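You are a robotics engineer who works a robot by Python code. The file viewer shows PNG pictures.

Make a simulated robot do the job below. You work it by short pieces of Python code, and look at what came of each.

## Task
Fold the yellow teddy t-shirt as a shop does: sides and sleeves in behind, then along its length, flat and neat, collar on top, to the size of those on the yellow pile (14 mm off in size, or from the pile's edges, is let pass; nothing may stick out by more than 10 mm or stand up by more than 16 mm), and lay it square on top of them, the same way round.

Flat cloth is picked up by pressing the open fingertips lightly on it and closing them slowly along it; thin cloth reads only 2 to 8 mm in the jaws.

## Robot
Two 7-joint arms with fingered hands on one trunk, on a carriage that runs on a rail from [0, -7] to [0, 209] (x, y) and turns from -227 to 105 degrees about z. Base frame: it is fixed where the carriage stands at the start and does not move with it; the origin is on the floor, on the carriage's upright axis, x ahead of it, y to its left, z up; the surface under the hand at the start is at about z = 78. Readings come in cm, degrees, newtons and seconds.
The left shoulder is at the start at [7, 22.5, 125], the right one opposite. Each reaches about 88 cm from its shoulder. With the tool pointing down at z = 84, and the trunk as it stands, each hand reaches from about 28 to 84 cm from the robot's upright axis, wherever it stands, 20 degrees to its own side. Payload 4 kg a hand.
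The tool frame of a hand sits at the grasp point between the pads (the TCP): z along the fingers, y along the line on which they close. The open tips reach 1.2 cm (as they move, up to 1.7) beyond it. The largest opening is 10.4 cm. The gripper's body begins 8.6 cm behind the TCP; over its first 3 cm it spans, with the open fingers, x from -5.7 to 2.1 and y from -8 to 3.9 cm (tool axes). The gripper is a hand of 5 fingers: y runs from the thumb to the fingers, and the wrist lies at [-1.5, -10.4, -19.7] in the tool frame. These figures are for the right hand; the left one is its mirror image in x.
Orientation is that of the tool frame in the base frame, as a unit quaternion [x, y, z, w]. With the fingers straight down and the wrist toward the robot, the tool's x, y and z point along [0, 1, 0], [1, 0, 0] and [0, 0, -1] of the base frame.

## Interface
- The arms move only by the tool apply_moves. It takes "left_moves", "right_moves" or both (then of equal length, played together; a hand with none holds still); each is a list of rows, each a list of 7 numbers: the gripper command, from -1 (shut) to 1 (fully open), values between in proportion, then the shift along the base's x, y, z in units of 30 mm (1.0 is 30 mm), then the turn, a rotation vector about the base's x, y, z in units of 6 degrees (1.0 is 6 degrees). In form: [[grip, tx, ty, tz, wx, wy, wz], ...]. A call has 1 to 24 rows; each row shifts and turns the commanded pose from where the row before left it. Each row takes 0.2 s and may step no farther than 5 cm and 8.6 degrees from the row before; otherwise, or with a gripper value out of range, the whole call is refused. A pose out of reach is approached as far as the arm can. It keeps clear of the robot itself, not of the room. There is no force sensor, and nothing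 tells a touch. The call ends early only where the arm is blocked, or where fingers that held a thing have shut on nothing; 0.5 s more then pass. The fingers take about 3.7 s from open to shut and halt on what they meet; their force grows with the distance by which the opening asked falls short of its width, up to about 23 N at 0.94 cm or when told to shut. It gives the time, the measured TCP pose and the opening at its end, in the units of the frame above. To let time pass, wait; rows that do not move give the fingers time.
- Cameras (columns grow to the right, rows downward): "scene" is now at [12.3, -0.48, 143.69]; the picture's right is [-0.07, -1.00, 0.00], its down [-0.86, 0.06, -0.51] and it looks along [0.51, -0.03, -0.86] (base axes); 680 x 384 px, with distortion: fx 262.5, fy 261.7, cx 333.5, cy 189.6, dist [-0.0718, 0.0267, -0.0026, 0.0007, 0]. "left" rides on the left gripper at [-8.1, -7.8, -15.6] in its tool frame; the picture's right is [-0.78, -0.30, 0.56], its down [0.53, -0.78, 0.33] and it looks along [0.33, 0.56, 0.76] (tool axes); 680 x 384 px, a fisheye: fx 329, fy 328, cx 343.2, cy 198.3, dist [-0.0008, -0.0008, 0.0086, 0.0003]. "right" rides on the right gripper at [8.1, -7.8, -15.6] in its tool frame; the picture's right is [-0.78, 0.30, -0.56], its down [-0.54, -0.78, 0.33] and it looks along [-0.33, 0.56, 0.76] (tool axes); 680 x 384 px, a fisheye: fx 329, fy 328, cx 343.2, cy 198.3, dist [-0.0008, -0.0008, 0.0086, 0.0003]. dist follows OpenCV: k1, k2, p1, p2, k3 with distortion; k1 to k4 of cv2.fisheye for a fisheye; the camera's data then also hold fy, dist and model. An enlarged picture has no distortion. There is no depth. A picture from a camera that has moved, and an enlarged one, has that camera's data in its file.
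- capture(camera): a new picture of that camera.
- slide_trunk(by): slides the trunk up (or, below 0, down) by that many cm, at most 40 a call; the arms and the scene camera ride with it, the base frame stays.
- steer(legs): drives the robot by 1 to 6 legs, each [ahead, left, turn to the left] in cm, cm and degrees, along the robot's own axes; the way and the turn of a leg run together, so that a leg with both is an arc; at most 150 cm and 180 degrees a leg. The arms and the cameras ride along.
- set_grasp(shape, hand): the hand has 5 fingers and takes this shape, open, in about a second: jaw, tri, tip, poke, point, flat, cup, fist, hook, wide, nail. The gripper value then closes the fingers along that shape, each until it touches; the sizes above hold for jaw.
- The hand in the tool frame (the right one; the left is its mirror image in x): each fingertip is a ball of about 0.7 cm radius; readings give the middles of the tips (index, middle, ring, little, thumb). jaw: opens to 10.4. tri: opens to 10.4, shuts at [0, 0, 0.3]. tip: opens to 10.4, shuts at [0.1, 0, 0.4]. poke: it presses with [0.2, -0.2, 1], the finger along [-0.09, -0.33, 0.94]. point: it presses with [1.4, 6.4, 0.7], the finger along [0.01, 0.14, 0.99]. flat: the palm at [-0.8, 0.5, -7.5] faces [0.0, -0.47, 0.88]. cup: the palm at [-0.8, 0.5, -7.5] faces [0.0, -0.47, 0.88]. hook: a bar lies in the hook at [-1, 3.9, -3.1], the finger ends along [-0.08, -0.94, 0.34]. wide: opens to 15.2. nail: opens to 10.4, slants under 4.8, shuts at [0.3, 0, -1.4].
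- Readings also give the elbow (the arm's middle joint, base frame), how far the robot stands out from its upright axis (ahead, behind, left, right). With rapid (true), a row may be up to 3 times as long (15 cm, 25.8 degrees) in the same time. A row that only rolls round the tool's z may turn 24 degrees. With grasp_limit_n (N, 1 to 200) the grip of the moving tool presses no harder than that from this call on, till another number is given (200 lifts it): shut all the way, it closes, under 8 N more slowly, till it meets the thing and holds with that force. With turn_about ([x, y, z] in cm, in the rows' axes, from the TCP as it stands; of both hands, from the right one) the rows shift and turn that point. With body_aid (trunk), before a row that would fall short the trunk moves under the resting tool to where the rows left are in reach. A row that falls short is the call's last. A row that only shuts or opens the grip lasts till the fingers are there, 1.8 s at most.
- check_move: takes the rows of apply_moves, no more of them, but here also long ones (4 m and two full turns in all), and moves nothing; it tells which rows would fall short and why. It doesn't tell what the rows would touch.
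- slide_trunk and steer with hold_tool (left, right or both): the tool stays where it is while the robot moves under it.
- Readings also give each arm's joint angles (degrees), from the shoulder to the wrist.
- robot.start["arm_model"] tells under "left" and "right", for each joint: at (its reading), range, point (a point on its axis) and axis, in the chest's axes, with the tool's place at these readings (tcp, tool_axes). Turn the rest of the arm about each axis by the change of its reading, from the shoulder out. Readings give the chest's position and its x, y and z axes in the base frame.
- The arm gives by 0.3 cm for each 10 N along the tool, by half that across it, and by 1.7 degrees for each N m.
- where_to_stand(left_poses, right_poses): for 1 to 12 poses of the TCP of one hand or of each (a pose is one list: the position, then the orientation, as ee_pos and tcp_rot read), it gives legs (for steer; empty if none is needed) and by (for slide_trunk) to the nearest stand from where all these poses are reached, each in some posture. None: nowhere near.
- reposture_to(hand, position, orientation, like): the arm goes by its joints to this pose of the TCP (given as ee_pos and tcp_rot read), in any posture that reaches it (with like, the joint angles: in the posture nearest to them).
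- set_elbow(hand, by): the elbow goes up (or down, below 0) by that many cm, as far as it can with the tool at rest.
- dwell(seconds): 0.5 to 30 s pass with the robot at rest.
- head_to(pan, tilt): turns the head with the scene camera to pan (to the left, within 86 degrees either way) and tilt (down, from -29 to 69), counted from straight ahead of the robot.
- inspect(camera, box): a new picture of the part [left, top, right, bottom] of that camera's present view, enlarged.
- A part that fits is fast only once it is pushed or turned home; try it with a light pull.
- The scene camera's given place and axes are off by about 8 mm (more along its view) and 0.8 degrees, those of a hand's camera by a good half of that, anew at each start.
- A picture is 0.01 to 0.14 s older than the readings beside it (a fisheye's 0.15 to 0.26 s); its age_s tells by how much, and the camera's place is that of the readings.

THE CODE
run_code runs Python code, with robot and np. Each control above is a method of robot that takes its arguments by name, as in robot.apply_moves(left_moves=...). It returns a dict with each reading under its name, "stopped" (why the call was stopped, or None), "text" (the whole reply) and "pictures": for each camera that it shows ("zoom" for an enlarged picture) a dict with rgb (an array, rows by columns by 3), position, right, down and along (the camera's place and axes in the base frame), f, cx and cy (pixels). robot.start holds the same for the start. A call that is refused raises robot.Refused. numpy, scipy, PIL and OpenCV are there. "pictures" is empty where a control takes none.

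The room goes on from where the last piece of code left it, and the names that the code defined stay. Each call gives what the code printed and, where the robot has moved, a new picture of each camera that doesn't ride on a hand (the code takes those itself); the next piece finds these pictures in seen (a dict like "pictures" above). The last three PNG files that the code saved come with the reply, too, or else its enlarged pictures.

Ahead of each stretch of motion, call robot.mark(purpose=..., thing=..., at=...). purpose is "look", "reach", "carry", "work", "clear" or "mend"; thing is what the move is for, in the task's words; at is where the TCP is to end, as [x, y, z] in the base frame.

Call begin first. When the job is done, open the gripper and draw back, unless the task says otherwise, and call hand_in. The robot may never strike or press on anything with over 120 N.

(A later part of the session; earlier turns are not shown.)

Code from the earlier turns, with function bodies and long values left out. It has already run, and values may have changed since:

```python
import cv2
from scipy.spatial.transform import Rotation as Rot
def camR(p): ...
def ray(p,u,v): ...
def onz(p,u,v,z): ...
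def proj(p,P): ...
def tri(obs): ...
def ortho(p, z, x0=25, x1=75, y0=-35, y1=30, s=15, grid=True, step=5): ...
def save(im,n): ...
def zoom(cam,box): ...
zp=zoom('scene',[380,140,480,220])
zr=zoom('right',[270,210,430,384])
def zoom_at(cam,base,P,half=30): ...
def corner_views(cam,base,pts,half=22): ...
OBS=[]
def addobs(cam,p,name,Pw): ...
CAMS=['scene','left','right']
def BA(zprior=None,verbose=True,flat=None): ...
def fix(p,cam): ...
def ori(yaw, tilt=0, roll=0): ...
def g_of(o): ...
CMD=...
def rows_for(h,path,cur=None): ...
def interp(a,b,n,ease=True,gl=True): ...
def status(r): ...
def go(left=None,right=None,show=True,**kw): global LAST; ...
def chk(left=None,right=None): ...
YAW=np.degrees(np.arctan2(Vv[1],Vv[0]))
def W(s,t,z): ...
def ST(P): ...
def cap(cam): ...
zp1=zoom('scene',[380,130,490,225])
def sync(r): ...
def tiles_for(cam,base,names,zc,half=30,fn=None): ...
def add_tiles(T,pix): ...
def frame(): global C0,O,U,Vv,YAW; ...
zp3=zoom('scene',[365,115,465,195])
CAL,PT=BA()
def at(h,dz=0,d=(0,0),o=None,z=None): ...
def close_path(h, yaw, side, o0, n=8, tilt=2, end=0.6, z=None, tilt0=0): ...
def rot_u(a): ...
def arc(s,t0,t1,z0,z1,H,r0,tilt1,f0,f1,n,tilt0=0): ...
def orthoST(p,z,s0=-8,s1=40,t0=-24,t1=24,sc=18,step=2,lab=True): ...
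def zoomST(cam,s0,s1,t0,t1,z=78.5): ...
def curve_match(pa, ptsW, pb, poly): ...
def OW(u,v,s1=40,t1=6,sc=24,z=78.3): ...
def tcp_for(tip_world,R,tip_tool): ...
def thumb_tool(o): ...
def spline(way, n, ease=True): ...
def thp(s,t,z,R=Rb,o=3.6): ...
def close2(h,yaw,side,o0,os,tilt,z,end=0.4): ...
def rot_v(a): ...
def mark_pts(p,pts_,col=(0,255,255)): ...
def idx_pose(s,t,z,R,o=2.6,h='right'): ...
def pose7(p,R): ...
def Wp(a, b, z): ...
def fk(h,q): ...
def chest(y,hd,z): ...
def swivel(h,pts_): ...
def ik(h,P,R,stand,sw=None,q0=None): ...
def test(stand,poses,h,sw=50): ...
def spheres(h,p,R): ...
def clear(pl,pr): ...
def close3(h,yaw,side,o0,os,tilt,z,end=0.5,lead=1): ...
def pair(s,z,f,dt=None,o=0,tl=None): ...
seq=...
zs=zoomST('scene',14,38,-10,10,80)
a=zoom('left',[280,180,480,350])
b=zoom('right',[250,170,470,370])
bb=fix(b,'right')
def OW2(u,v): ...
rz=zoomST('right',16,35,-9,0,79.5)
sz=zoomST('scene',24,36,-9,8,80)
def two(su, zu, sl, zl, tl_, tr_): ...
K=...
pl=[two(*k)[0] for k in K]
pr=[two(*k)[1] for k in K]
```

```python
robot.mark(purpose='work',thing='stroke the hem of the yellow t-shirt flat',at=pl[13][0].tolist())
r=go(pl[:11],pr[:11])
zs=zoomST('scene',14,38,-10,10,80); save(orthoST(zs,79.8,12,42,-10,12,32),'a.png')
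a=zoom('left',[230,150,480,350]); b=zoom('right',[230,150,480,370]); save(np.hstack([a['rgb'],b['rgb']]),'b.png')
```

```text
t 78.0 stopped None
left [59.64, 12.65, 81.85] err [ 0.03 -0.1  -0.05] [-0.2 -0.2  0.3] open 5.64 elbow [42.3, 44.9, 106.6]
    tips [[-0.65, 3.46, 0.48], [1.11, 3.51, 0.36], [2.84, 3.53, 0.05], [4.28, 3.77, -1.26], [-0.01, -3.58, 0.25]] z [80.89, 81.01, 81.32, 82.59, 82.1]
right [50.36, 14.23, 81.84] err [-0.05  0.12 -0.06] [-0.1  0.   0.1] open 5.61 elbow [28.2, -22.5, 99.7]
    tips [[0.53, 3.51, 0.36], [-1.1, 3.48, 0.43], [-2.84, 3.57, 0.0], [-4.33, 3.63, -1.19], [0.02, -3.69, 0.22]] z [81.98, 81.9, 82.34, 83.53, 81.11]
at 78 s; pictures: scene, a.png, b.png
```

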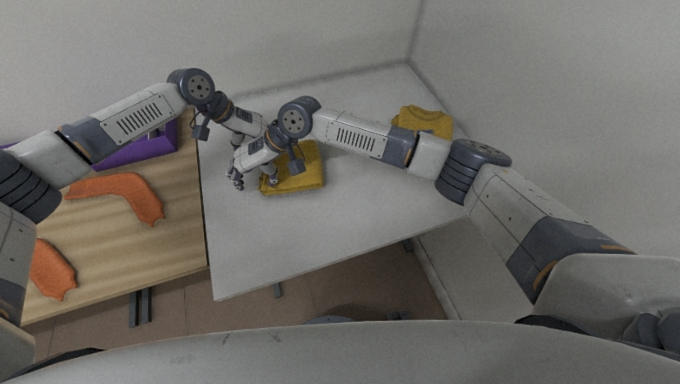

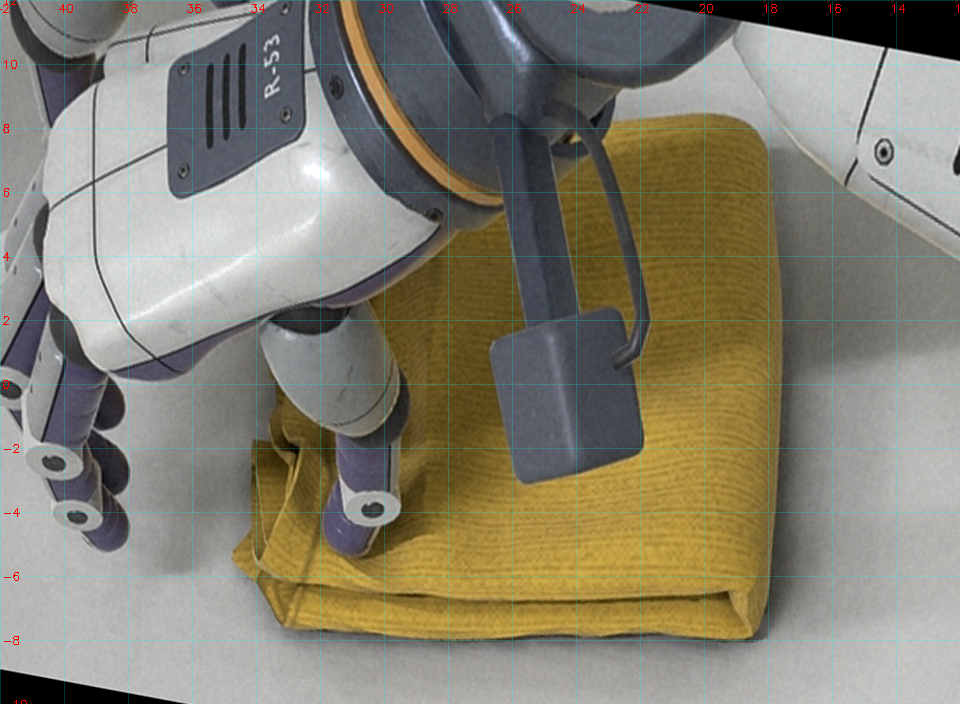

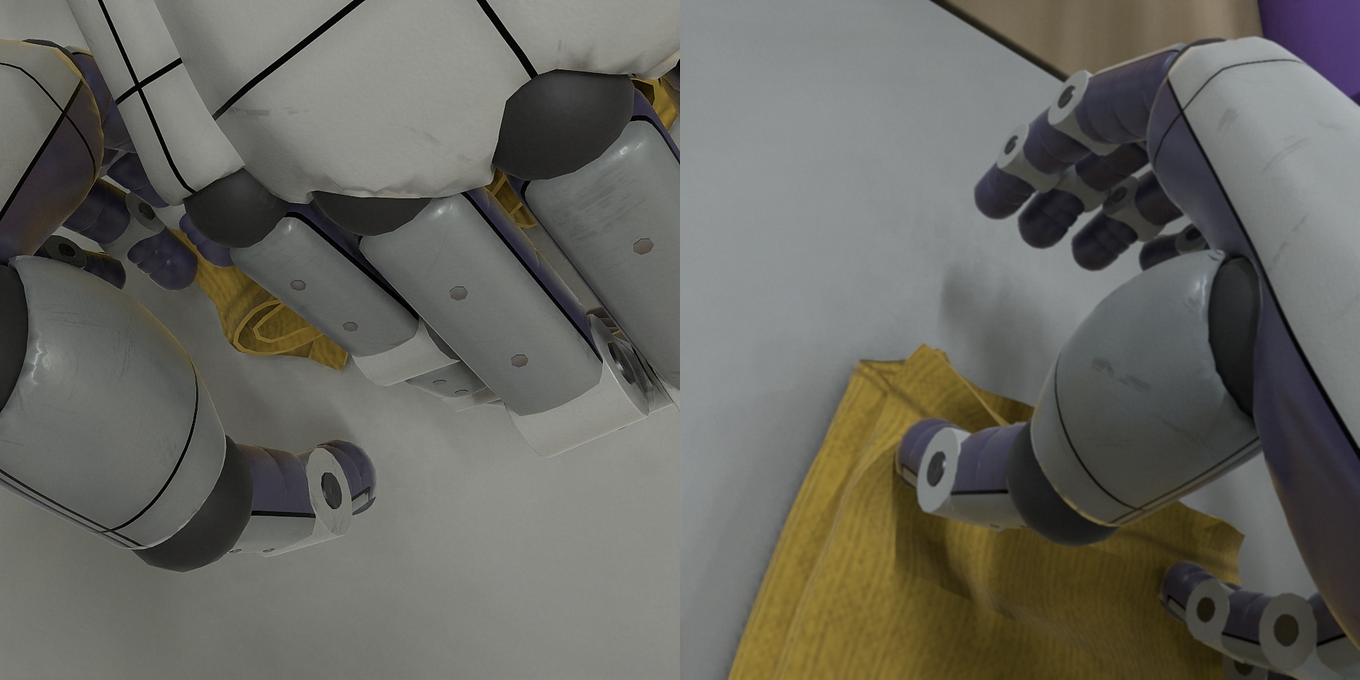

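```python
TP=[(W(19.3,0.1,79.8),ori(YAW-90,-40)),(W(30,0.1,98),ori(YAW-90,-5)),(Wp(19.5,0,101),ori(-29,8)),(Wp(11,0,93.5),ori(-29,25)),(Wp(2.3,0,85),ori(-29,42)),(Wp(-4,0,86),ori(-29,35))]
for st in((12,-45,117),(8,-42,117),(4,-38,117),(2,-45,117),(6,-50,117),(6,-50,125)):
    print(st); test(st,TP,'left')
```

```text
(12, -45, 117)
   left err 0.00 dist 47.0 sw 53 elbow [47. 24. 96.] [  36.   37.  -38.   96.   50. -106.  -19.]
   left err 0.00 dist 37.4 sw 83 elbow [ 45.  47. 114.] [ 150.   95. -144.  118.  104.  -69.  -30.]
   left err 0.00 dist 60.3 sw 70 elbow [ 48.   3. 114.] [ 83.  11. -70.  56.  36. -76.  58.]
   left err 0.00 dist 50.3 sw 50 elbow [45.  8. 98.] [ 54.  14. -56.  88.  -6. -84.  66.]
   left err 0.00 dist 47.3 sw 50 elbow [41. 13. 91.] [ 38.  16. -70.  96. -37. -85.  84.]
   left err 0.00 dist 42.7 sw 50 elbow [41. 13. 92.] [ 39.  16. -73. 107. -30. -97.  81.]
(8, -42, 117)
   left err 0.01 dist 45.7 sw 55 elbow [47. 24. 96.] [  35.   40.  -40.  100.   51. -105.  -20.]
   left err 0.00 dist 37.6 sw 80 elbow [ 43.  45. 113.] [ 152.   98. -144.  118.  105.  -73.  -34.]
   left err 0.02 dist 58.1 sw 70 elbow [ 49.   3. 113.] [ 82.  14. -70.  64.  36. -79.  59.]
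   left err 0.00 dist 47.9 sw 50 elbow [45.  8. 97.] [ 52.  16. -56.  94.  -5. -85.  65.]
   left err 0.00 dist 45.0 sw 50 elbow [41. 13. 91.] [ 36.  19. -71. 101. -38. -85.  83.]
   left err 0.00 dist 40.2 sw 50 elbow [42. 13. 91.] [ 38.  19. -75. 112. -31. -97.  80.]
(4, -38, 117)
   left err 0.01 dist 44.9 sw 57 elbow [46. 24. 97.] [  36.   42.  -42.  101.   53. -104.  -21.]
   left err 0.01 dist 38.4 sw 85 elbow [ 40.  44. 116.] [ 128.   94. -123.  116.  110.  -70.  -41.]
   left err 0.01 dist 56.4 sw 56 elbow [ 48.   1. 108.] [ 73.  11. -56.  70.  25. -84.  52.]
   left err 0.00 dist 46.0 sw 50 elbow [45.  8. 97.] [ 50.  17. -57.  99.  -5. -86.  64.]
   left err 0.00 dist 43.1 sw 50 elbow [41. 14. 91.] [ 35.  20. -73. 106. -39. -84.  82.]
   left err 0.00 dist 38.2 sw 50 elbow [41. 13. 91.] [ 36.  21. -77. 116. -32. -97.  80.]
(2, -45, 117)
   left err 0.01 dist 41.5 sw 64 elbow [47. 25. 98.] [  24.   53.  -32.  109.   56. -101.  -19.]
   left err 0.00 dist 37.2 sw 59 elbow [ 39.  39. 104.] [ 152.  117. -129.  118.   99.  -95.  -40.]
   left err 0.01 dist 51.9 sw 87 elbow [ 54.   3. 117.] [ 90.  32. -86.  83.  47. -77.  71.]
   left err 0.00 dist 41.5 sw 50 elbow [47.  7. 96.] [ 44.  27. -51. 109.  -5. -90.  63.]
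   left err 0.00 dist 39.3 sw 50 elbow [42. 13. 90.] [ 28.  29. -67. 114. -41. -87.  82.]
   left err 0.00 dist 34.4 sw 50 elbow [43. 12. 91.] [  30.   30.  -73.  124.  -35. -100.   80.]
(6, -50, 117)
   left err 0.01 dist 41.9 sw 55 elbow [46. 24. 95.] [  17.   47.  -20.  108.   50. -107.  -21.]
   left err 0.00 dist 36.2 sw 50 elbow [ 41.  38. 100.] [ -20.   56.   50.  121.   94. -101.  -35.]
   left err 0.00 dist 53.2 sw 50 elbow [ 50.   0. 105.] [ 66.  24. -46.  80.  21. -91.  51.]
   left err 0.00 dist 42.9 sw 50 elbow [47.  7. 96.] [ 45.  27. -49. 106.  -6. -90.  65.]
   left err 0.00 dist 40.7 sw 50 elbow [43. 13. 90.] [ 29.  29. -64. 111. -41. -89.  83.]
   left err 0.00 dist 36.0 sw 50 elbow [44. 12. 91.] [  31.   29.  -70.  121.  -34. -101.   81.]
(6, -50, 125)
   left err 0.00 dist 45.4 sw 61 elbow [ 46.  25. 103.] [ 16.  47. -29. 100.  48. -93. -21.]
   left err 0.00 dist 36.7 sw 50 elbow [ 37.  37. 104.] [-22.  47.  44. 120.  84. -97. -44.]
   left err 0.00 dist 53.5 sw 50 elbow [ 49.   2. 109.] [ 58.  24. -46.  79.  16. -84.  54.]
   left err 0.00 dist 45.5 sw 50 elbow [ 45.   9. 101.] [ 38.  27. -52. 100. -12. -81.  71.]
   left err 0.00 dist 46.0 sw 50 elbow [41. 13. 97.] [ 25.  27. -67.  99. -46. -83.  93.]
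   left err 0.00 dist 41.1 sw 50 elbow [42. 13. 98.] [ 26.  28. -74. 110. -39. -94.  91.]
at 78 s; pictures: none, as the robot has not moved
```

```python
K2=[(31.7,81.0,38.7,82,4.1,-5.2),(32.4,81.2,39.4,82.2,4.1,-5.2),(32.8,82.2,39.8,83.2,4.1,-5.2),(32.6,84,39.6,85,4.2,-5.5)]
pl0=[two(*k)[0] for k in K2]; pr0=[two(*k)[1] for k in K2]
park=(np.array([35.4,-18.2,94.]),ori(-8,0),5.7)
pr1=spline([pr0[-1],(np.array([46,10,90.]),ori(68,4),5.7),(np.array([40,-4,93.]),ori(35,0),5.7),park],16)
Lpre=(np.array([53.3,22.3,89.]),ori(-77.4,-22),3.0)
pl1=spline([pl0[-1],(pl0[-1][0]+np.array([0.5,2,3]),pl0[-1][1],5.0),Lpre],16)
print(clear(pl0+pl1,pr0+pr1))
test((12,-15,117),[park[:2]],'right',45)
Rz=Rot.from_euler('z',-21,degrees=True)
pp=Rz.apply(park[0]-[0,12,0])+[0,8,0]; print(pp); test((8,-36,117),[(pp,Rz*park[1])],'right',45)
c=chk(pl0+pl1,pr0+pr1)
```

```text
[np.float64(1.3), np.float64(1.3), np.float64(1.3), np.float64(1.7), np.float64(2.5), np.float64(3.3), np.float64(4.6), np.float64(6.5), np.float64(8.9), np.float64(11.9), np.float64(15.2), np.float64(18.5), np.float64(21.3), np.float64(24.1), np.float64(26.8), np.float64(28.1), np.float64(28.3), np.float64(28.4), np.float64(28.5), np.float64(28.6)]
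   right err 0.69 dist 25.9 sw 47 elbow [  7. -36.  95.] [  25.   42.  -22.  141.   37. -104.   42.]
[ 22.22603502 -32.88035429  94.        ]
   right err 0.69 dist 25.9 sw 47 elbow [-11. -40.  94.] [  25.   42.  -22.  141.   37. -104.   42.]
every row is in reach
left fingertips at the last pose, as now bent (base frame): [[53.4, 19.1, 87.3], [55.1, 19.4, 87.3], [56.8, 19.6, 87.6], [58.4, 19.3, 88.7], [52.6, 25.6, 90.0]]
right fingertips at the last pose, as now bent (base frame): [[38.9, -18.0, 93.6], [38.7, -19.7, 93.6], [38.6, -21.4, 94.0], [38.5, -22.9, 95.2], [31.7, -17.6, 93.7]]
at 78 s; pictures: scene
```

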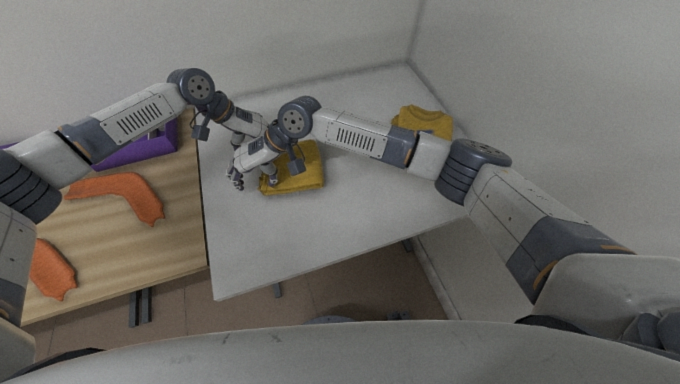

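```python
park=(np.array([36.5,-17.5,91.]),ori(-8,0),5.7)
pr1=spline([pr0[-1],(np.array([46,10,89.]),ori(68,4),5.7),(np.array([40.5,-4,91.]),ori(35,0),5.7),park],16)
Lpre=(np.array([53.7,24.2,88.]),ori(-71.4,-22),3.0)
pl1=spline([pl0[-1],(pl0[-1][0]+np.array([0.5,2,2.5]),pl0[-1][1],5.0),Lpre],16)
print(min(clear(pl0+pl1,pr0+pr1)))
c=chk(pl0+pl1,pr0+pr1)
if 'every row is in reach' in c['text']:
    robot.mark(purpose='clear',thing='lift off the folded yellow t-shirt',at=Lpre[0].tolist())
    r=go(pl0+pl1,pr0+pr1); print(r['stands out'])
    zs=zoomST('scene',14,38,-10,10,80); save(orthoST(zs,79.3,12,42,-11,11,32),'a.png')
    zl=zoomST('left',14,38,-10,10,80); save(zl['rgb'],'b.png'); save(zs['rgb'],'c.png')
```

```text
1.3
every row is in reach
left fingertips at the last pose, as now bent (base frame): [[54.1, 21.0, 86.3], [55.7, 21.5, 86.3], [57.4, 21.8, 86.6], [59.1, 21.7, 87.7], [52.6, 27.4, 89.0]]
right fingertips at the last pose, as now bent (base frame): [[40.0, -17.3, 90.6], [39.8, -19.0, 90.6], [39.7, -20.7, 91.0], [39.6, -22.2, 92.2], [32.8, -16.9, 90.7]]
t 83.3 stopped None
left [53.7, 24.13, 87.96] err [ 0.   -0.07 -0.04] [-0.2  0.1 -0.3] open 3.06 elbow [37.8, 54.1, 111.6]
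    tips [[-0.53, 2.19, 0.44], [1.1, 2.15, 0.41], [2.71, 2.25, -0.06], [4.28, 2.53, -1.19], [-0.04, -2.19, 0.28]] z [86.74, 86.78, 87.17, 88.11, 88.52]
right [36.52, -17.13, 91.05] err [0.02 0.37 0.05] [-0.2  0.  -0.1] open 5.61 elbow [7.5, -43.4, 106.6]
    tips [[0.53, 3.51, 0.36], [-1.1, 3.48, 0.43], [-2.84, 3.57, 0.0], [-4.24, 3.79, -1.15], [0.02, -3.69, 0.22]] z [90.69, 90.62, 91.06, 92.21, 90.83]
[57.0, 69.0, 215.0, 58.0]
at 83 s; pictures: scene, a.png, b.png, c.png
```

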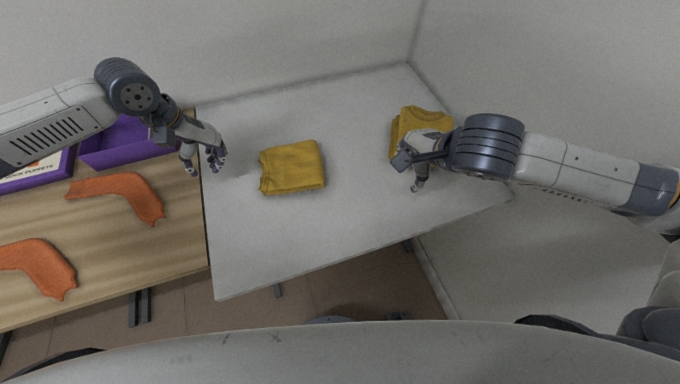

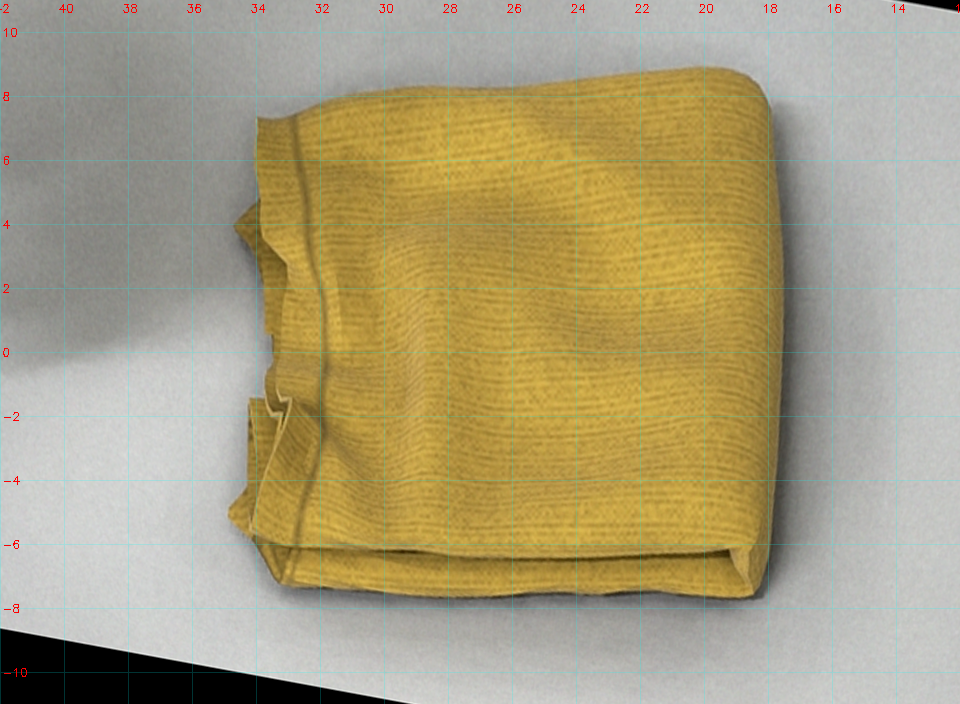

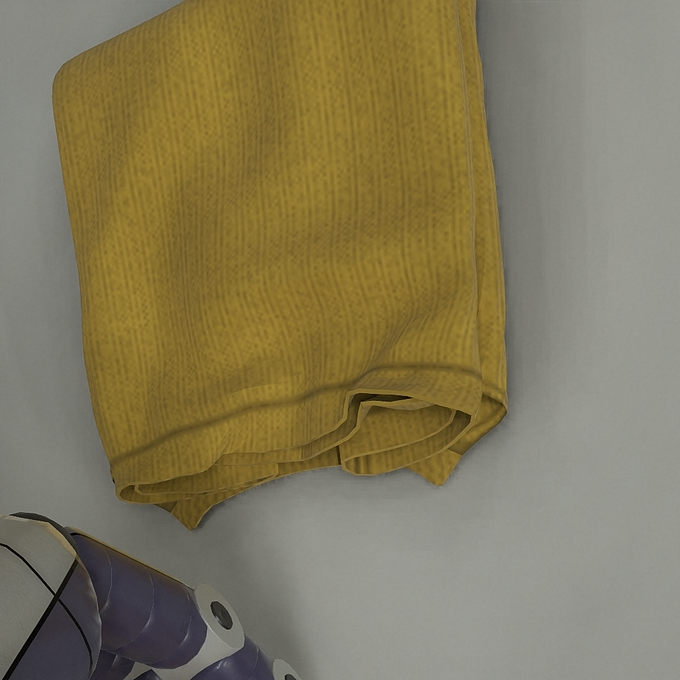

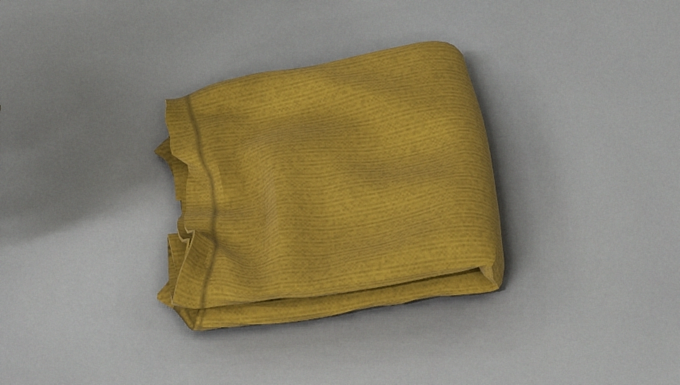

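```python
robot.mark(purpose='mend',thing='take the right elbow away from the wall',at=CMD['right'][0].tolist())
r=robot.set_elbow(hand='right',by=-14); LAST=r; status(r); print(r['stands out'],r['right_joint angles'])
print(r['text'][-300:])
```

```text
t 84.9 stopped None
left [53.57, 23.9, 88.09] err [-0.13 -0.3   0.09] [-0.  -0.1 -0.2] open 3.06 elbow [37.8, 54.1, 111.7]
    tips [[-0.53, 2.19, 0.44], [1.1, 2.15, 0.41], [2.71, 2.25, -0.06], [4.28, 2.53, -1.19], [-0.04, -2.19, 0.28]] z [86.86, 86.91, 87.31, 88.25, 88.65]
right [36.42, -17.44, 90.97] err [-0.08  0.06 -0.03] [ 0.2 -0.  -0. ] open 5.61 elbow [5.9, -35.7, 93.5]
    tips [[0.53, 3.51, 0.36], [-1.1, 3.48, 0.43], [-2.84, 3.57, 0.0], [-4.24, 3.79, -1.15], [0.02, -3.69, 0.22]] z [90.61, 90.54, 90.96, 92.11, 90.75]
[57.0, 69.0, 215.0, 52.0] [21.1, 41.7, -26.4, 140.1, 30.5, -99.1, 42.7]
[5.9, -35.7, 93.5]
trunk travel left (down, up): [-66.6, 27.4]
robot x, y, heading: [0.01, 12.11, -14.9]
stands out: [57.0, 69.0, 215.0, 52.0]
chest position: [0.03, 11.85, 117.07]
chest axes: [[0.9657, -0.2596, 0.0001], [0.2596, 0.9657, 0.0003], [-0.0001, -0.0003, 1.0]]
head pan, tilt: [-3.8, 59.1]
at 85 s; pictures: scene
```

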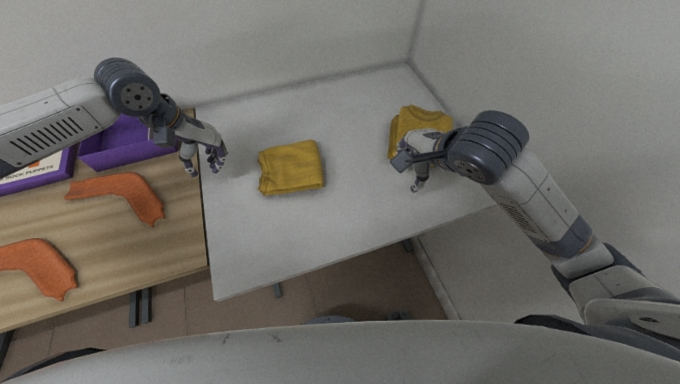

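```python
zl=zoomST('left',14,38,-10,10,80); zs=zoomST('scene',14,38,-10,10,80)
save(np.hstack([orthoST(zl,79.3,14,38,-11,11,26),orthoST(zs,79.3,14,38,-11,11,26)]),'a.png')
def sweep(pa,pb,pts_,zs_=np.arange(78,83,.1),half=1.0):
    out=[]
    for s,t in pts_:
        sc_=[]
        for z_ in zs_:
            A_=orthoST(pa,z_,s-half,s+half,t-half,t+half,25,lab=False)[...,1].astype(np.float32); B_=orthoST(pb,z_,s-half,s+half,t-half,t+half,25,lab=False)[...,1].astype(np.float32)
            A_=cv2.GaussianBlur(A_,(0,0),1)-cv2.GaussianBlur(A_,(0,0),6); B_=cv2.GaussianBlur(B_,(0,0),1)-cv2.GaussianBlur(B_,(0,0),6)
            sc_.append((A_*B_).sum()/np.sqrt((A_**2).sum()*(B_**2).sum()))
        k=int(np.argmax(sc_)); out.append((s,t,round(float(zs_[k]),1),round(float(sc_[k]),2)))
    return out
for s in(19.5,21,24,27,30,32): print(sweep(zl,zs,[(s,t) for t in(-5,-2,0.3,3,5.5)]))
robot.mark(purpose='reach',thing='cross fold of the yellow t-shirt',at=W(19,0.2,80).tolist())
r=robot.steer(legs=[[0,0,-27]]); LAST=r; sync(r); status(r); print(r['stands out'],r['robot x, y, heading'],ST(r['left_ee_pos']))
save(np.vstack([cap('left')['rgb'],cap('right')['rgb']]),'c.png')
```

```text
code60:11: RuntimeWarning: invalid value encountered in scalar divide
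  sc_.append((A_*B_).sum()/np.sqrt((A_**2).sum()*(B_**2).sum()))
[(19.5, -5, 80.9, nan), (19.5, -2, 82.7, nan), (19.5, 0.3, 78.4, 0.18), (19.5, 3, 79.5, 0.35), (19.5, 5.5, 80.1, 0.17)]
[(21, -5, 82.9, nan), (21, -2, 80.5, 0.22), (21, 0.3, 80.7, 0.19), (21, 3, 80.4, 0.42), (21, 5.5, 80.4, 0.27)]
[(24, -5, 79.5, 0.25), (24, -2, 79.8, 0.27), (24, 0.3, 78.0, 0.29), (24, 3, 79.2, 0.21), (24, 5.5, 81.4, 0.26)]
[(27, -5, 80.9, 0.15), (27, -2, 79.2, 0.27), (27, 0.3, 80.8, 0.27), (27, 3, 80.4, 0.22), (27, 5.5, 78.4, 0.35)]
[(30, -5, 80.9, 0.25), (30, -2, 79.0, 0.19), (30, 0.3, 79.0, 0.18), (30, 3, 80.2, 0.23), (30, 5.5, 81.0, 0.17)]
[(32, -5, 80.5, 0.64), (32, -2, 79.0, 0.42), (32, 0.3, 79.9, 0.53), (32, 3, 80.6, 0.75), (32, 5.5, 80.7, 0.46)]
t 86.8 stopped None
left [53.22, -1.71, 88.07] err [0. 0. 0.] [0. 0. 0.] open 3.06 elbow [52.8, 32.3, 111.7]
    tips [[-0.53, 2.19, 0.44], [1.1, 2.15, 0.41], [2.71, 2.25, -0.06], [4.28, 2.53, -1.19], [-0.04, -2.19, 0.28]] z [86.84, 86.89, 87.29, 88.23, 88.63]
right [19.24, -30.77, 91.0] err [0. 0. 0.] [0. 0. 0.] open 5.61 elbow [-16.3, -33.3, 93.5]
    tips [[0.53, 3.51, 0.36], [-1.1, 3.48, 0.43], [-2.84, 3.57, 0.0], [-4.24, 3.79, -1.15], [0.02, -3.69, 0.22]] z [90.64, 90.57, 91.0, 92.15, 90.78]
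[57.0, 156.0, 171.0, 52.0] [0.09, 11.48, -42.0] [19.014257  -0.0924036]
at 87 s; pictures: scene, a.png, c.png
```

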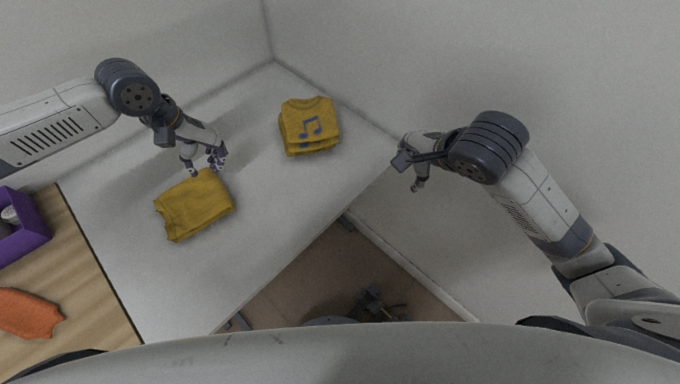

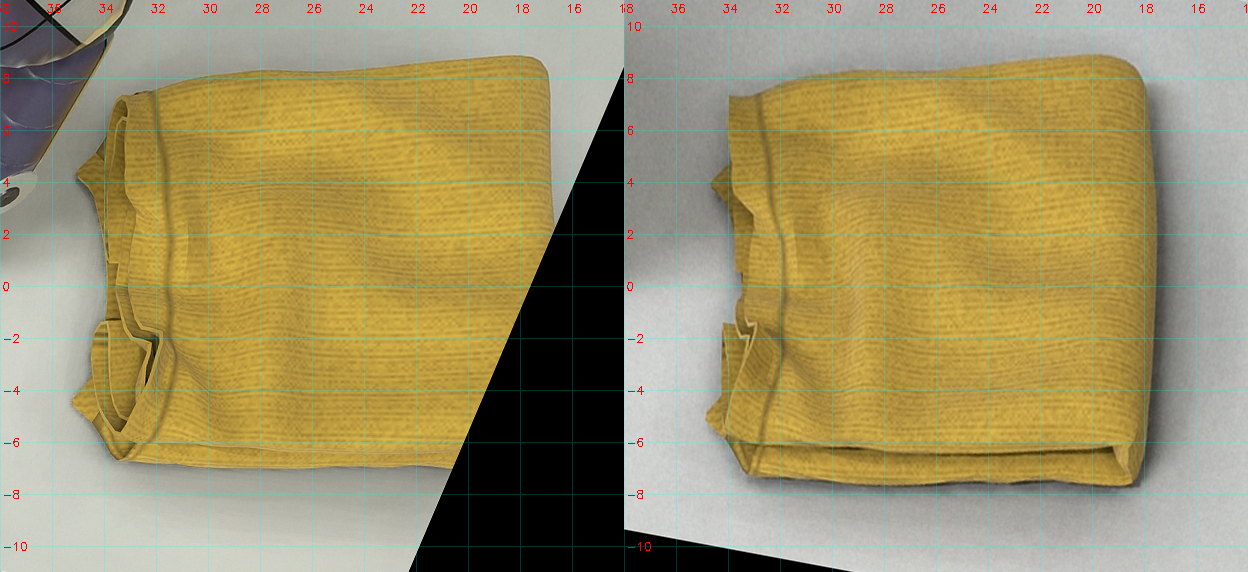

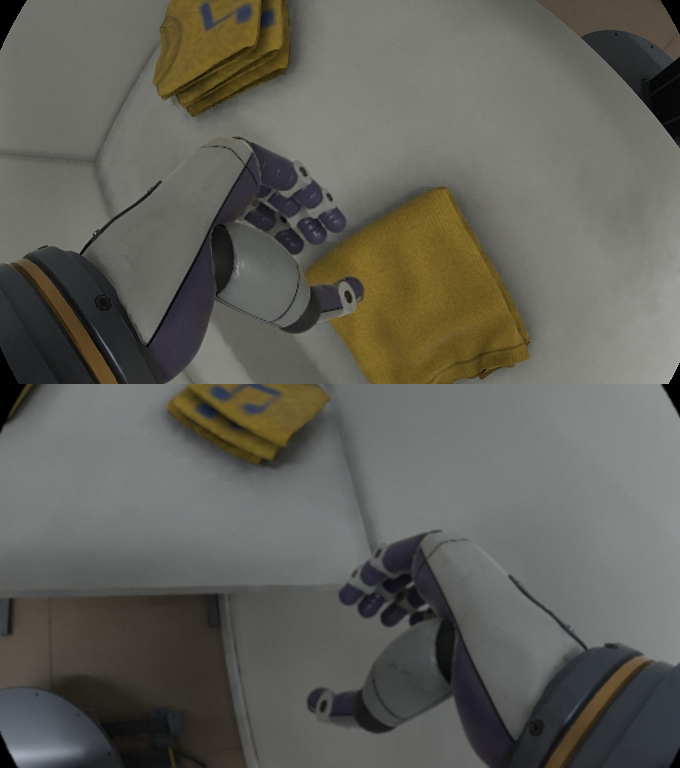

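```python
zl=zoomST('left',15,37,-9,9,80); zs=zoomST('scene',14,38,-10,10,80)
save(np.hstack([orthoST(zl,79.3,14,38,-11,11,26),orthoST(zs,79.3,14,38,-11,11,26)]),'a.png')
PS=fix(zoom('scene',[262,88,358,164]),'scene'); PL=fix(zoom('left',[145,0,300,125]),'left'); PR=fix(zoom('right',[160,0,340,90]),'right')
save(np.hstack([cv2.copyMakeBorder(PS['rgb'],0,680-PS['rgb'].shape[0],0,0,0),PL['rgb']]),'b.png'); save(PR['rgb'],'c.png')
```

```text
at 87 s; pictures: a.png, b.png, c.png
```

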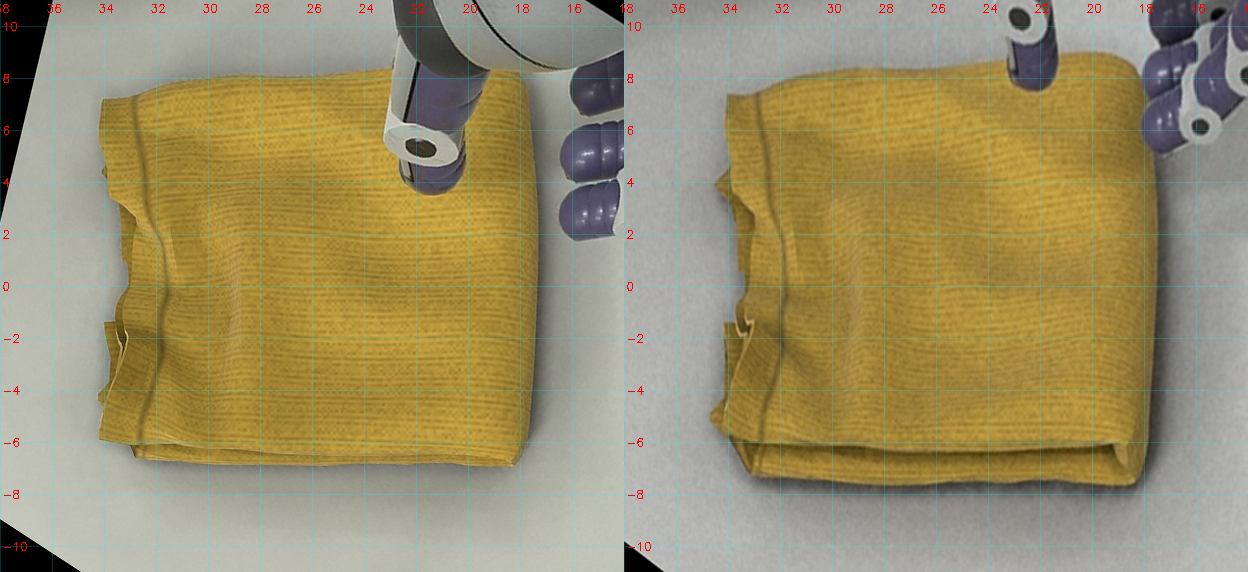

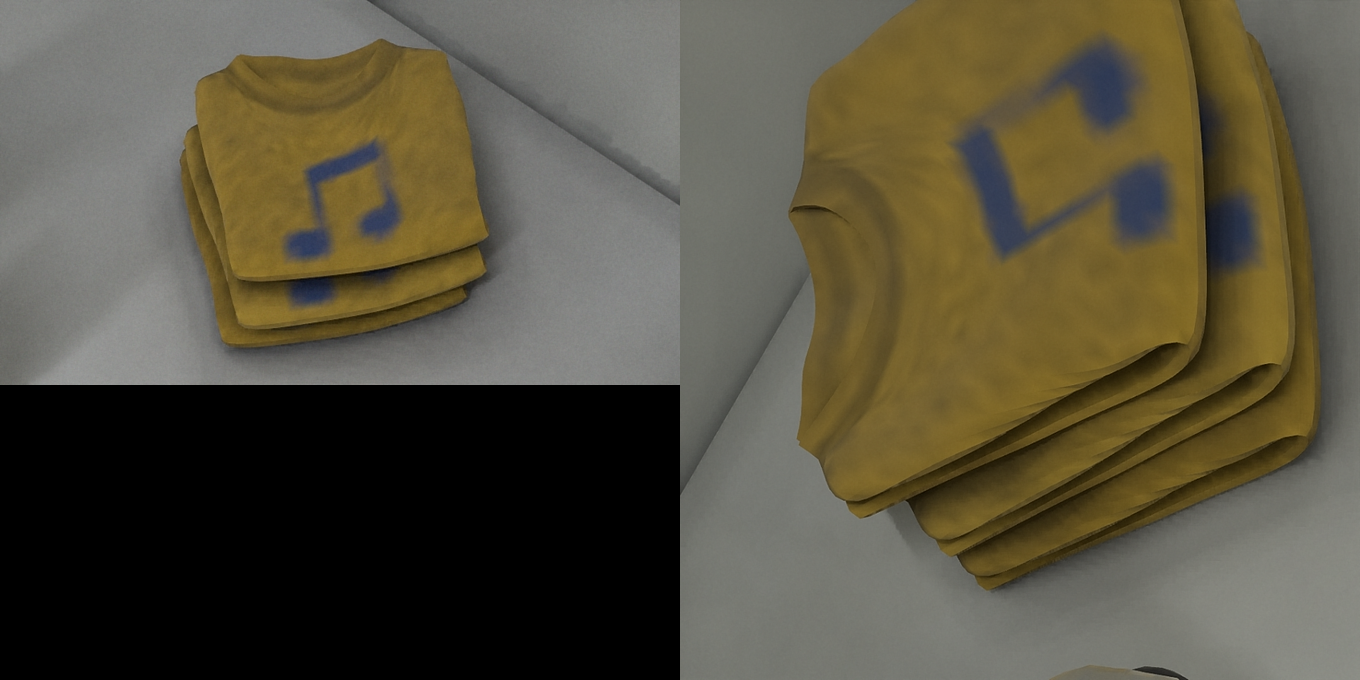

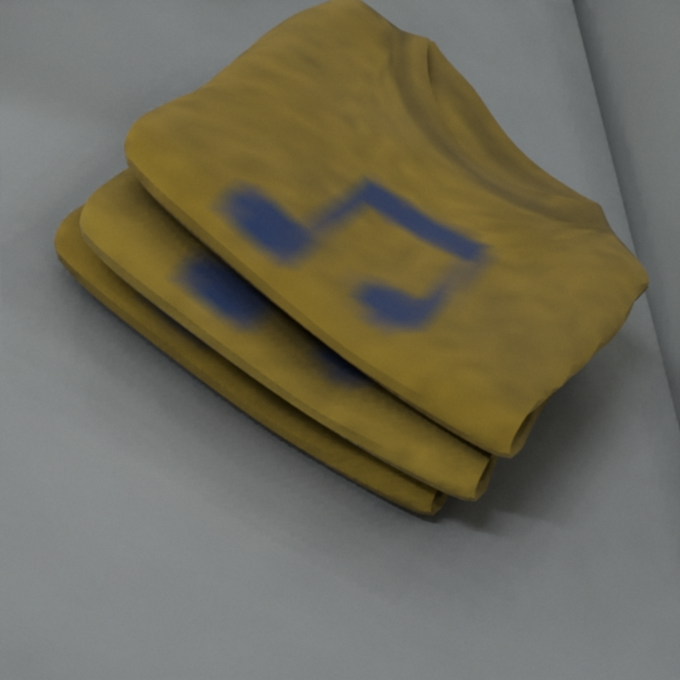

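```python
F={'tipL':((241,55),(118,440),(430,40)),'tipR':((381,40),(109,210),(600,204)),'fl':((197,84),(168,498),None),'fr':((446,53),(132,88),(648,285)),'nl':((236,276),(513,348),(127,150)),'nr':((487,237),None,(510,450)),
'headL':((307,243),(462,203),(266,224)),'headR':((380,220),(424,85),(398,305)),'bTL':((308,168),(325,260),(368,180)),'bTR':((380,141),(272,140),(490,250)),
'mid nl':((242,326),(601,367),(82,222)),'mid nr':((486,273),None,(475,497)),'bot nl':((224,341),(628,438),(56,243)),'bot nr':((465,299),None,(432,513)),'mid fl':((186,133),(262,540),None),'bot fl':((181,155),(303,575),None)}
PP={}
for n,uvs in F.items():
    X,e=tri([(p,*uv) for p,uv in zip((PS,PL,PR),uvs) if uv]); PP[n]=X
    h=np.radians(-29); d=X[:2]-[45.5,-26.9]
    print(n,X.round(2),np.round(e,2),'a,b',round(d@[np.cos(h),np.sin(h)],2),round(d@[-np.sin(h),np.cos(h)],2))
def orthoP(p,z,a0=-5,a1=23,b0=-12,b1=12,sc=24,step=2,gain=1.3):
    H=int((a1-a0)*sc);Wd=int((b1-b0)*sc)
    A_,B_=np.meshgrid(a1-(np.arange(H)+.5)/sc,b1-(np.arange(Wd)+.5)/sc,indexing='ij')
    P=Wp(A_.ravel(),B_.ravel(),np.full(A_.size,z)).T
    uv=proj(p,P).astype(np.float32)
    im=cv2.remap(np.ascontiguousarray(p['rgb']),uv[:,0].reshape(H,Wd),uv[:,1].reshape(H,Wd),cv2.INTER_CUBIC)
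    im=np.clip(im*gain,0,255).astype(np.uint8); ov=im.copy()
    for a in range(int(np.ceil(a0/step))*step,int(a1)+1,step): r_=int(round((a1-a)*sc)); cv2.line(ov,(0,r_),(Wd,r_),(0,255,255),1)
    for b in range(int(np.ceil(b0/step))*step,int(b1)+1,step): c=int(round((b1-b)*sc)); cv2.line(ov,(c,0),(c,H),(0,255,255),1)
    im=cv2.addWeighted(ov,.2,im,.8,0)
    for a in range(int(np.ceil(a0/step))*step,int(a1)+1,step): cv2.putText(im,str(a),(2,int((a1-a)*sc)+4),0,.38,(255,0,0),1)
    for b in range(int(np.ceil(b0/step))*step,int(b1)+1,step): cv2.putText(im,str(b),(int((b1-b)*sc)-6,12),0,.38,(255,0,0),1)
    return im
save(np.hstack([orthoP(PS,82.8,sc=20),orthoP(PL,82.8,sc=20),orthoP(PR,82.8,sc=20)]),'a.png')
```

```text
tipL [ 62.29 -33.78  83.41] [0.25 0.14 0.15] a,b 18.02 2.12
tipR [ 57.62 -40.9   83.1 ] [0.21 0.12 0.1 ] a,b 17.39 -6.37
fl [ 62.22 -30.61  83.18] [0.01 0.01] a,b 16.42 4.86
fr [ 54.   -42.76  83.12] [0.24 0.26 0.18] a,b 15.12 -9.75
nl [ 49.75 -22.52  83.14] [0.25 0.13 0.14] a,b 1.59 5.89
nr [ 41.31 -33.21  84.07] [0.11 0.11] a,b -0.6 -7.55
headL [ 48.07 -26.25  83.85] [0.14 0.12 0.1 ] a,b 1.94 1.82
headR [ 46.69 -30.3   83.67] [0.18 0.12 0.08] a,b 2.69 -2.4
bTL [ 52.39 -30.1   83.54] [0.23 0.09 0.16] a,b 7.57 0.54
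bTR [ 51.13 -34.46  83.68] [0.3  0.21 0.14] a,b 8.59 -3.88
mid nl [ 48.47 -21.44  81.19] [0.33 0.21 0.16] a,b -0.04 6.21
mid nr [ 40.92 -32.76  81.92] [0.1 0.1] a,b -1.17 -7.35
bot nl [ 49.64 -20.88  79.2 ] [0.2  0.13 0.11] a,b 0.7 7.28
bot nr [ 41.95 -32.22  79.43] [0.12 0.12] a,b -0.53 -6.37
mid fl [ 61.6  -28.78  81.  ] [0.05 0.05] a,b 14.99 6.16
bot fl [ 62.26 -28.49  79.05] [0.03 0.03] a,b 15.43 6.73
at 87 s; pictures: a.png
```

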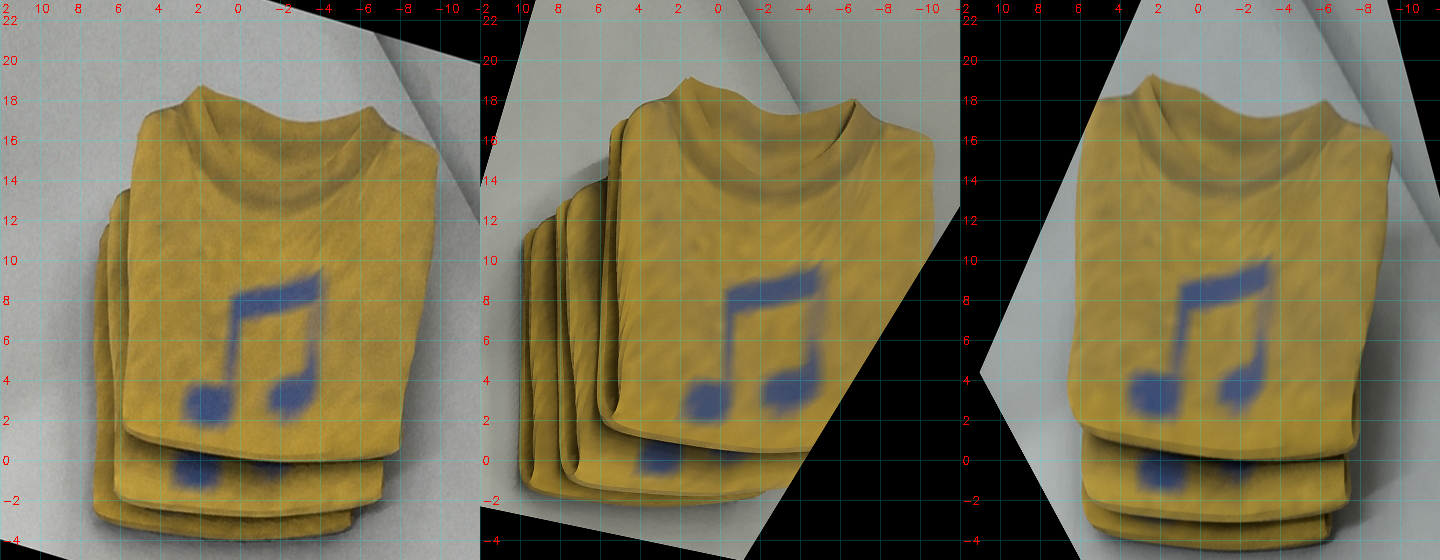

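```python
def unfix_obs(cam,pf,name,uv):
    # pf is a corrected picture: recover told pose
    c=CAL[cam]; R2=camR(pf); R=Rot.from_rotvec(c[3:]).as_matrix().T@R2; pos=pf['position']-R.T@c[:3]
    d=R2@ray(pf,*uv); OBS.append((cam,pos,R,name,d/np.linalg.norm(d)))
def raw(pf,cam):
    c=CAL[cam]; R2=camR(pf); R=Rot.from_rotvec(c[3:]).as_matrix().T@R2; q=dict(pf); q['position']=pf['position']-R.T@c[:3]; q['right'],q['down'],q['along']=R; return q
PSr,PLr,PRr=raw(PS,'scene'),raw(PL,'left'),raw(PR,'right')
for n in('tipL','tipR','headL','headR','bTL'):
    for cam,pf,uv in zip(CAMS,(PS,PL,PR),F[n]): unfix_obs(cam,pf,'P'+n,uv)
CAL0=dict(CAL); PT0=dict(PT)
CAL,PT=BA(zprior=(78.3,0.1))
PS,PL,PR=fix(PSr,'scene'),fix(PLr,'left'),fix(PRr,'right')
for n,uvs in F.items():
    X,e=tri([(p,*uv) for p,uv in zip((PS,PL,PR),uvs) if uv]); PP[n]=X
    h=np.radians(-29); d=X[:2]-[45.5,-26.9]
    print(n,X.round(2),np.round(e,2),'a,b',round(d@[np.cos(h),np.sin(h)],2),round(d@[-np.sin(h),np.cos(h)],2))
save(np.hstack([orthoP(fix(zp,'scene'),83.1,sc=20),orthoP(fix(zp3,'scene'),83.1,sc=20),orthoP(PS,83.1,sc=20)]),'a.png')
```

```text
cost 56.83501621237996 z 78.30653466411377 0.08914567277948171
scene [-0.16 -0.35  0.37] [-0.37 -0.6   0.14]
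left [ 0.25  0.08 -0.13] [ 0.04 -0.17 -0.31]
right [-0.12 -0.51 -0.82] [-0.05  0.14 -0.26]
PbTL [ 52.36 -30.08  83.72] [0.08 0.07 0.13]
PheadL [ 48.07 -26.29  84.03] [0.08 0.06 0.12]
PheadR [ 46.7  -30.35  83.86] [0.08 0.06 0.12]
PtipL [ 62.26 -33.78  83.58] [0.09 0.1  0.14]
PtipR [ 57.6 -40.9  83.3] [0.09 0.11 0.14]
fA [67.26 -2.31 78.24] [0.11 0.08 0.11]
fC [60.49 14.07 78.21] [0.1  0.08 0.11]
fH [ 64.02 -22.67  78.19] [0.13 0.09 0.12]
fsB [70.57 -4.5  78.39] [0.12 0.09 0.12]
fsT [76.04  1.91 78.39] [0.12 0.09 0.11]
nA [40.2   1.79 78.28] [0.09 0.07 0.1 ]
nC [51.41 15.44 78.18] [0.09 0.07 0.11]
nH [ 37.39 -18.61  78.39] [0.11 0.08 0.12]
nsB [36.56  0.66 78.5 ] [0.09 0.07 0.11]
nsT [33.11  8.48 78.32] [0.08 0.07 0.11]
tipL [ 62.24 -33.81  83.58] [0.11 0.05 0.07] a,b 17.99 2.07
tipR [ 57.58 -40.91  83.29] [0.06 0.03 0.05] a,b 17.36 -6.4
fl [ 61.99 -30.41  83.54] [0.09 0.09] a,b 16.13 4.93
fr [ 53.98 -42.76  83.31] [0.09 0.16 0.15] a,b 15.1 -9.76
nl [ 49.72 -22.58  83.31] [0.15 0.05 0.12] a,b 1.6 5.83
nr [ 41.78 -33.6   83.77] [0.11 0.11] a,b -0.0 -7.66
headL [ 48.06 -26.29  84.03] [0.01 0.03 0.03] a,b 1.95 1.77
headR [ 46.69 -30.34  83.85] [0.08 0.03 0.05] a,b 2.7 -2.43
bTL [ 52.36 -30.14  83.72] [0.13 0.07 0.08] a,b 7.57 0.5
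bTR [ 51.11 -34.48  83.87] [0.16 0.12 0.07] a,b 8.58 -3.91
mid nl [ 48.45 -21.51  81.37] [0.26 0.13 0.14] a,b -0.03 6.15
mid nr [ 41.35 -33.13  81.63] [0.1 0.1] a,b -0.61 -7.46
bot nl [ 49.61 -20.95  79.38] [0.12 0.05 0.07] a,b 0.71 7.2
bot nr [ 42.34 -32.55  79.17] [0.11 0.11] a,b -0.03 -6.47
mid fl [ 61.36 -28.59  81.39] [0.12 0.12] a,b 14.69 6.21
bot fl [ 62.01 -28.31  79.46] [0.09 0.09] a,b 15.13 6.77
at 87 s; pictures: a.png
```

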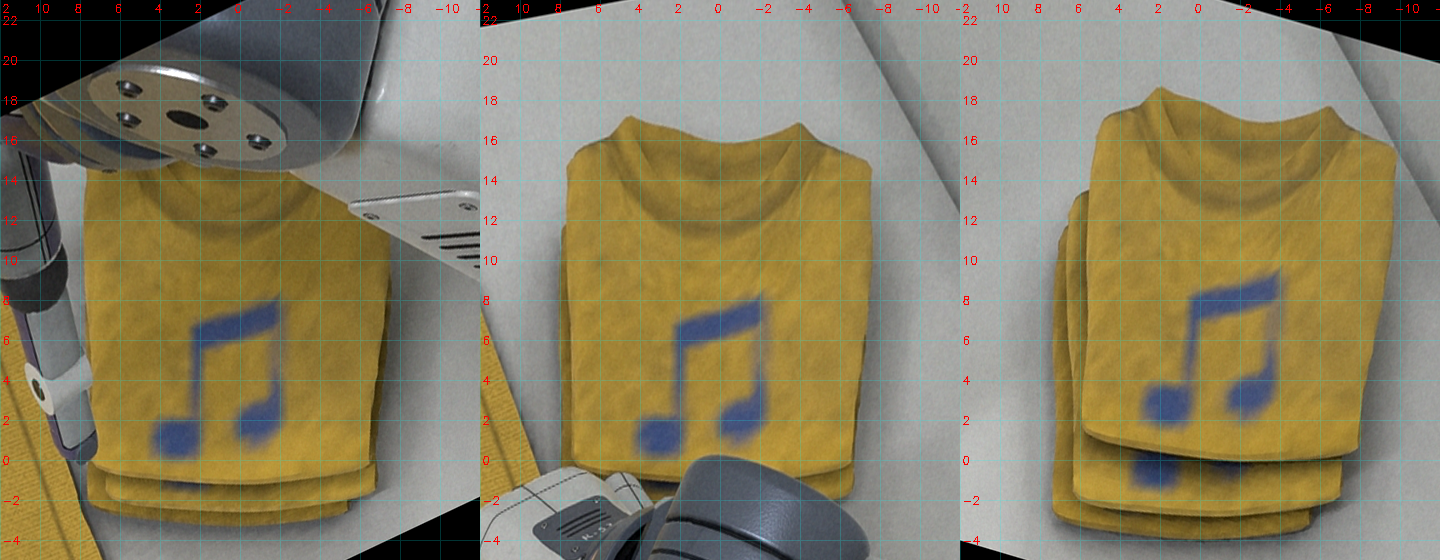

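```python
def AB(X): h=np.radians(-29); d=np.array(X[:2])-[45.5,-26.9]; return np.array([d@[np.cos(h),np.sin(h)],d@[-np.sin(h),np.cos(h)]])
z0,z1,z3,zr0=fix(zp,'scene'),fix(zp1,'scene'),fix(zp3,'scene'),fix(zr,'right')
for n,o in (('headL',[(z0,247,241),(zr0,275,355),(z3,263,253)]),('nl',[(z0,173,232),(zr0,184,272),(z3,191,261)]),('nr',[(z0,412,322),(zr0,408,614),(z3,425,294)]),('tipL',[(z1,283,73),(z3,250,60)]),('tipR',[(z1,394,114),(z3,381,81)])):
    X,e=tri(o); print(n,AB(X).round(2),X[2].round(2),np.round(e,2))
for n,uv in(('tipL',(250,60)),('tipR',(381,81)),('fr',(436,113)),('fl',(203,80))): print(n,[AB(onz(z3,*uv,z_)).round(2) for z_ in(82.7,83.3)])
Rn=ori(-35,32); on=3.5
def thb(a,b,z,R=Rn,o=on): return (tcp_for(Wp(a,b,z),R,thumb_tool(o)),R,o)
N1=thb(15.6,-11.0,86.5); N2=thb(15.6,-11.0,83.0); N3=thb(14.9,-8.3,83.0)
for q in(N2,N3):
    print('min y',min(c_[1]-rad for c_,rad in spheres('left',q[0],q[1])).round(1), (q[0]+q[1].apply([-0.6,2.5,0.4])).round(1))
test((11.5,-42,117),[N1[:2],N2[:2],N3[:2]],'left')
pl=spline([tuple(CMD['left']),(np.array([53,-20,89.5]),ori(-68,5),3.3),N1,N2],18)
c=chk(pl+[N3])
```

```text
headL [0.64 3.18] 83.6 [0.03 0.03 0.06]
nl [-0.16  7.22] 82.92 [0.02 0.04 0.06]
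nr [-0.01 -6.68] 82.81 [0.01 0.03 0.03]
tipL [17.31  4.57] 82.92 [0. 0.]
tipR [15.6  -3.73] 84.31 [0.04 0.04]
tipL [array([17.55,  4.53]), array([16.92,  4.63])]
tipR [array([17.22, -4.24]), array([16.59, -4.05])]
fr [array([14.97, -7.81]), array([14.37, -7.59])]
fl [array([15.11,  7.55]), array([14.51,  7.62])]
min y -47.4 [ 57.  -47.   85.5]
min y -44.7 [ 57.7 -44.3  85.5]
   left err 0.00 dist 62.5 sw 50 elbow [ 38.  -1. 101.] [ 60.  -8. -62.  45. -18. -55.  76.]
   left err 0.00 dist 63.6 sw 50 elbow [ 37.  -1. 101.] [ 59. -10. -63.  39. -21. -51.  81.]
   left err 0.00 dist 61.4 sw 50 elbow [39.  2. 99.] [ 56.  -4. -63.  50. -20. -55.  78.]
every row is in reach
left fingertips at the last pose, as now bent (base frame): [[57.7, -44.0, 85.3], [58.6, -42.6, 85.3], [59.5, -41.3, 85.7], [60.0, -39.7, 86.8], [54.9, -41.4, 83.0]]
at 87 s; pictures: scene
```

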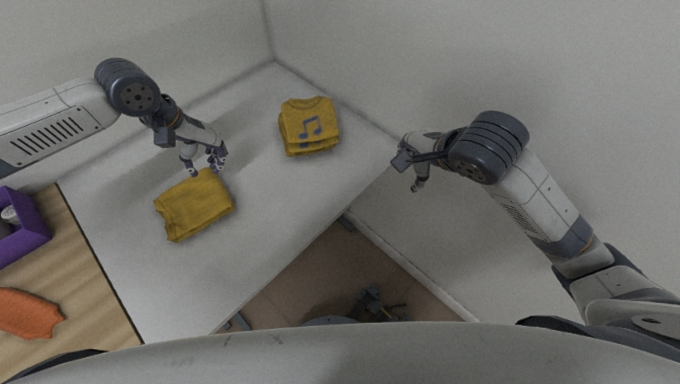

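```python
print([onz(PS,*uv,78.1).round(1) for uv in((372,0),(520,100),(680,205))])
SCn=fix(cap('scene'),'scene'); Ln=fix(cap('left'),'left')
X,e=tri([(SCn,274,60),(Ln,96,163)]); print('room corner',X.round(1),e)
Rn=ori(-30,32); on=3.3
N1=thb(15.5,-10.9,86.3,Rn,on); N2=thb(15.5,-10.9,83.0,Rn,on)
print('min y',min(c_[1]-rad for c_,rad in spheres('left',N2[0],N2[1])).round(1), (N2[0]+N2[1].apply([-0.6,2.4,0.4])).round(1))
pl=spline([tuple(CMD['left']),(np.array([53,-20,89.5]),ori(-66,5),3.3),N1,N2],20)
c=chk(pl)
```

```text
[array([ 65.6, -47.7,  78.1]), array([ 51.8, -47.5,  78.1]), array([ 38.7, -47.5,  78.1])]
room corner [ 90.7 -49.1  76.8] [0.12924144380585556, 0.12924144380588232]
min y -47.5 [ 57.  -46.5  85.4]
every row is in reach
left fingertips at the last pose, as now bent (base frame): [[57.1, -46.3, 85.2], [58.0, -44.8, 85.2], [58.6, -43.4, 85.6], [59.0, -41.7, 86.8], [54.1, -43.9, 83.0]]
at 87 s; pictures: scene
```

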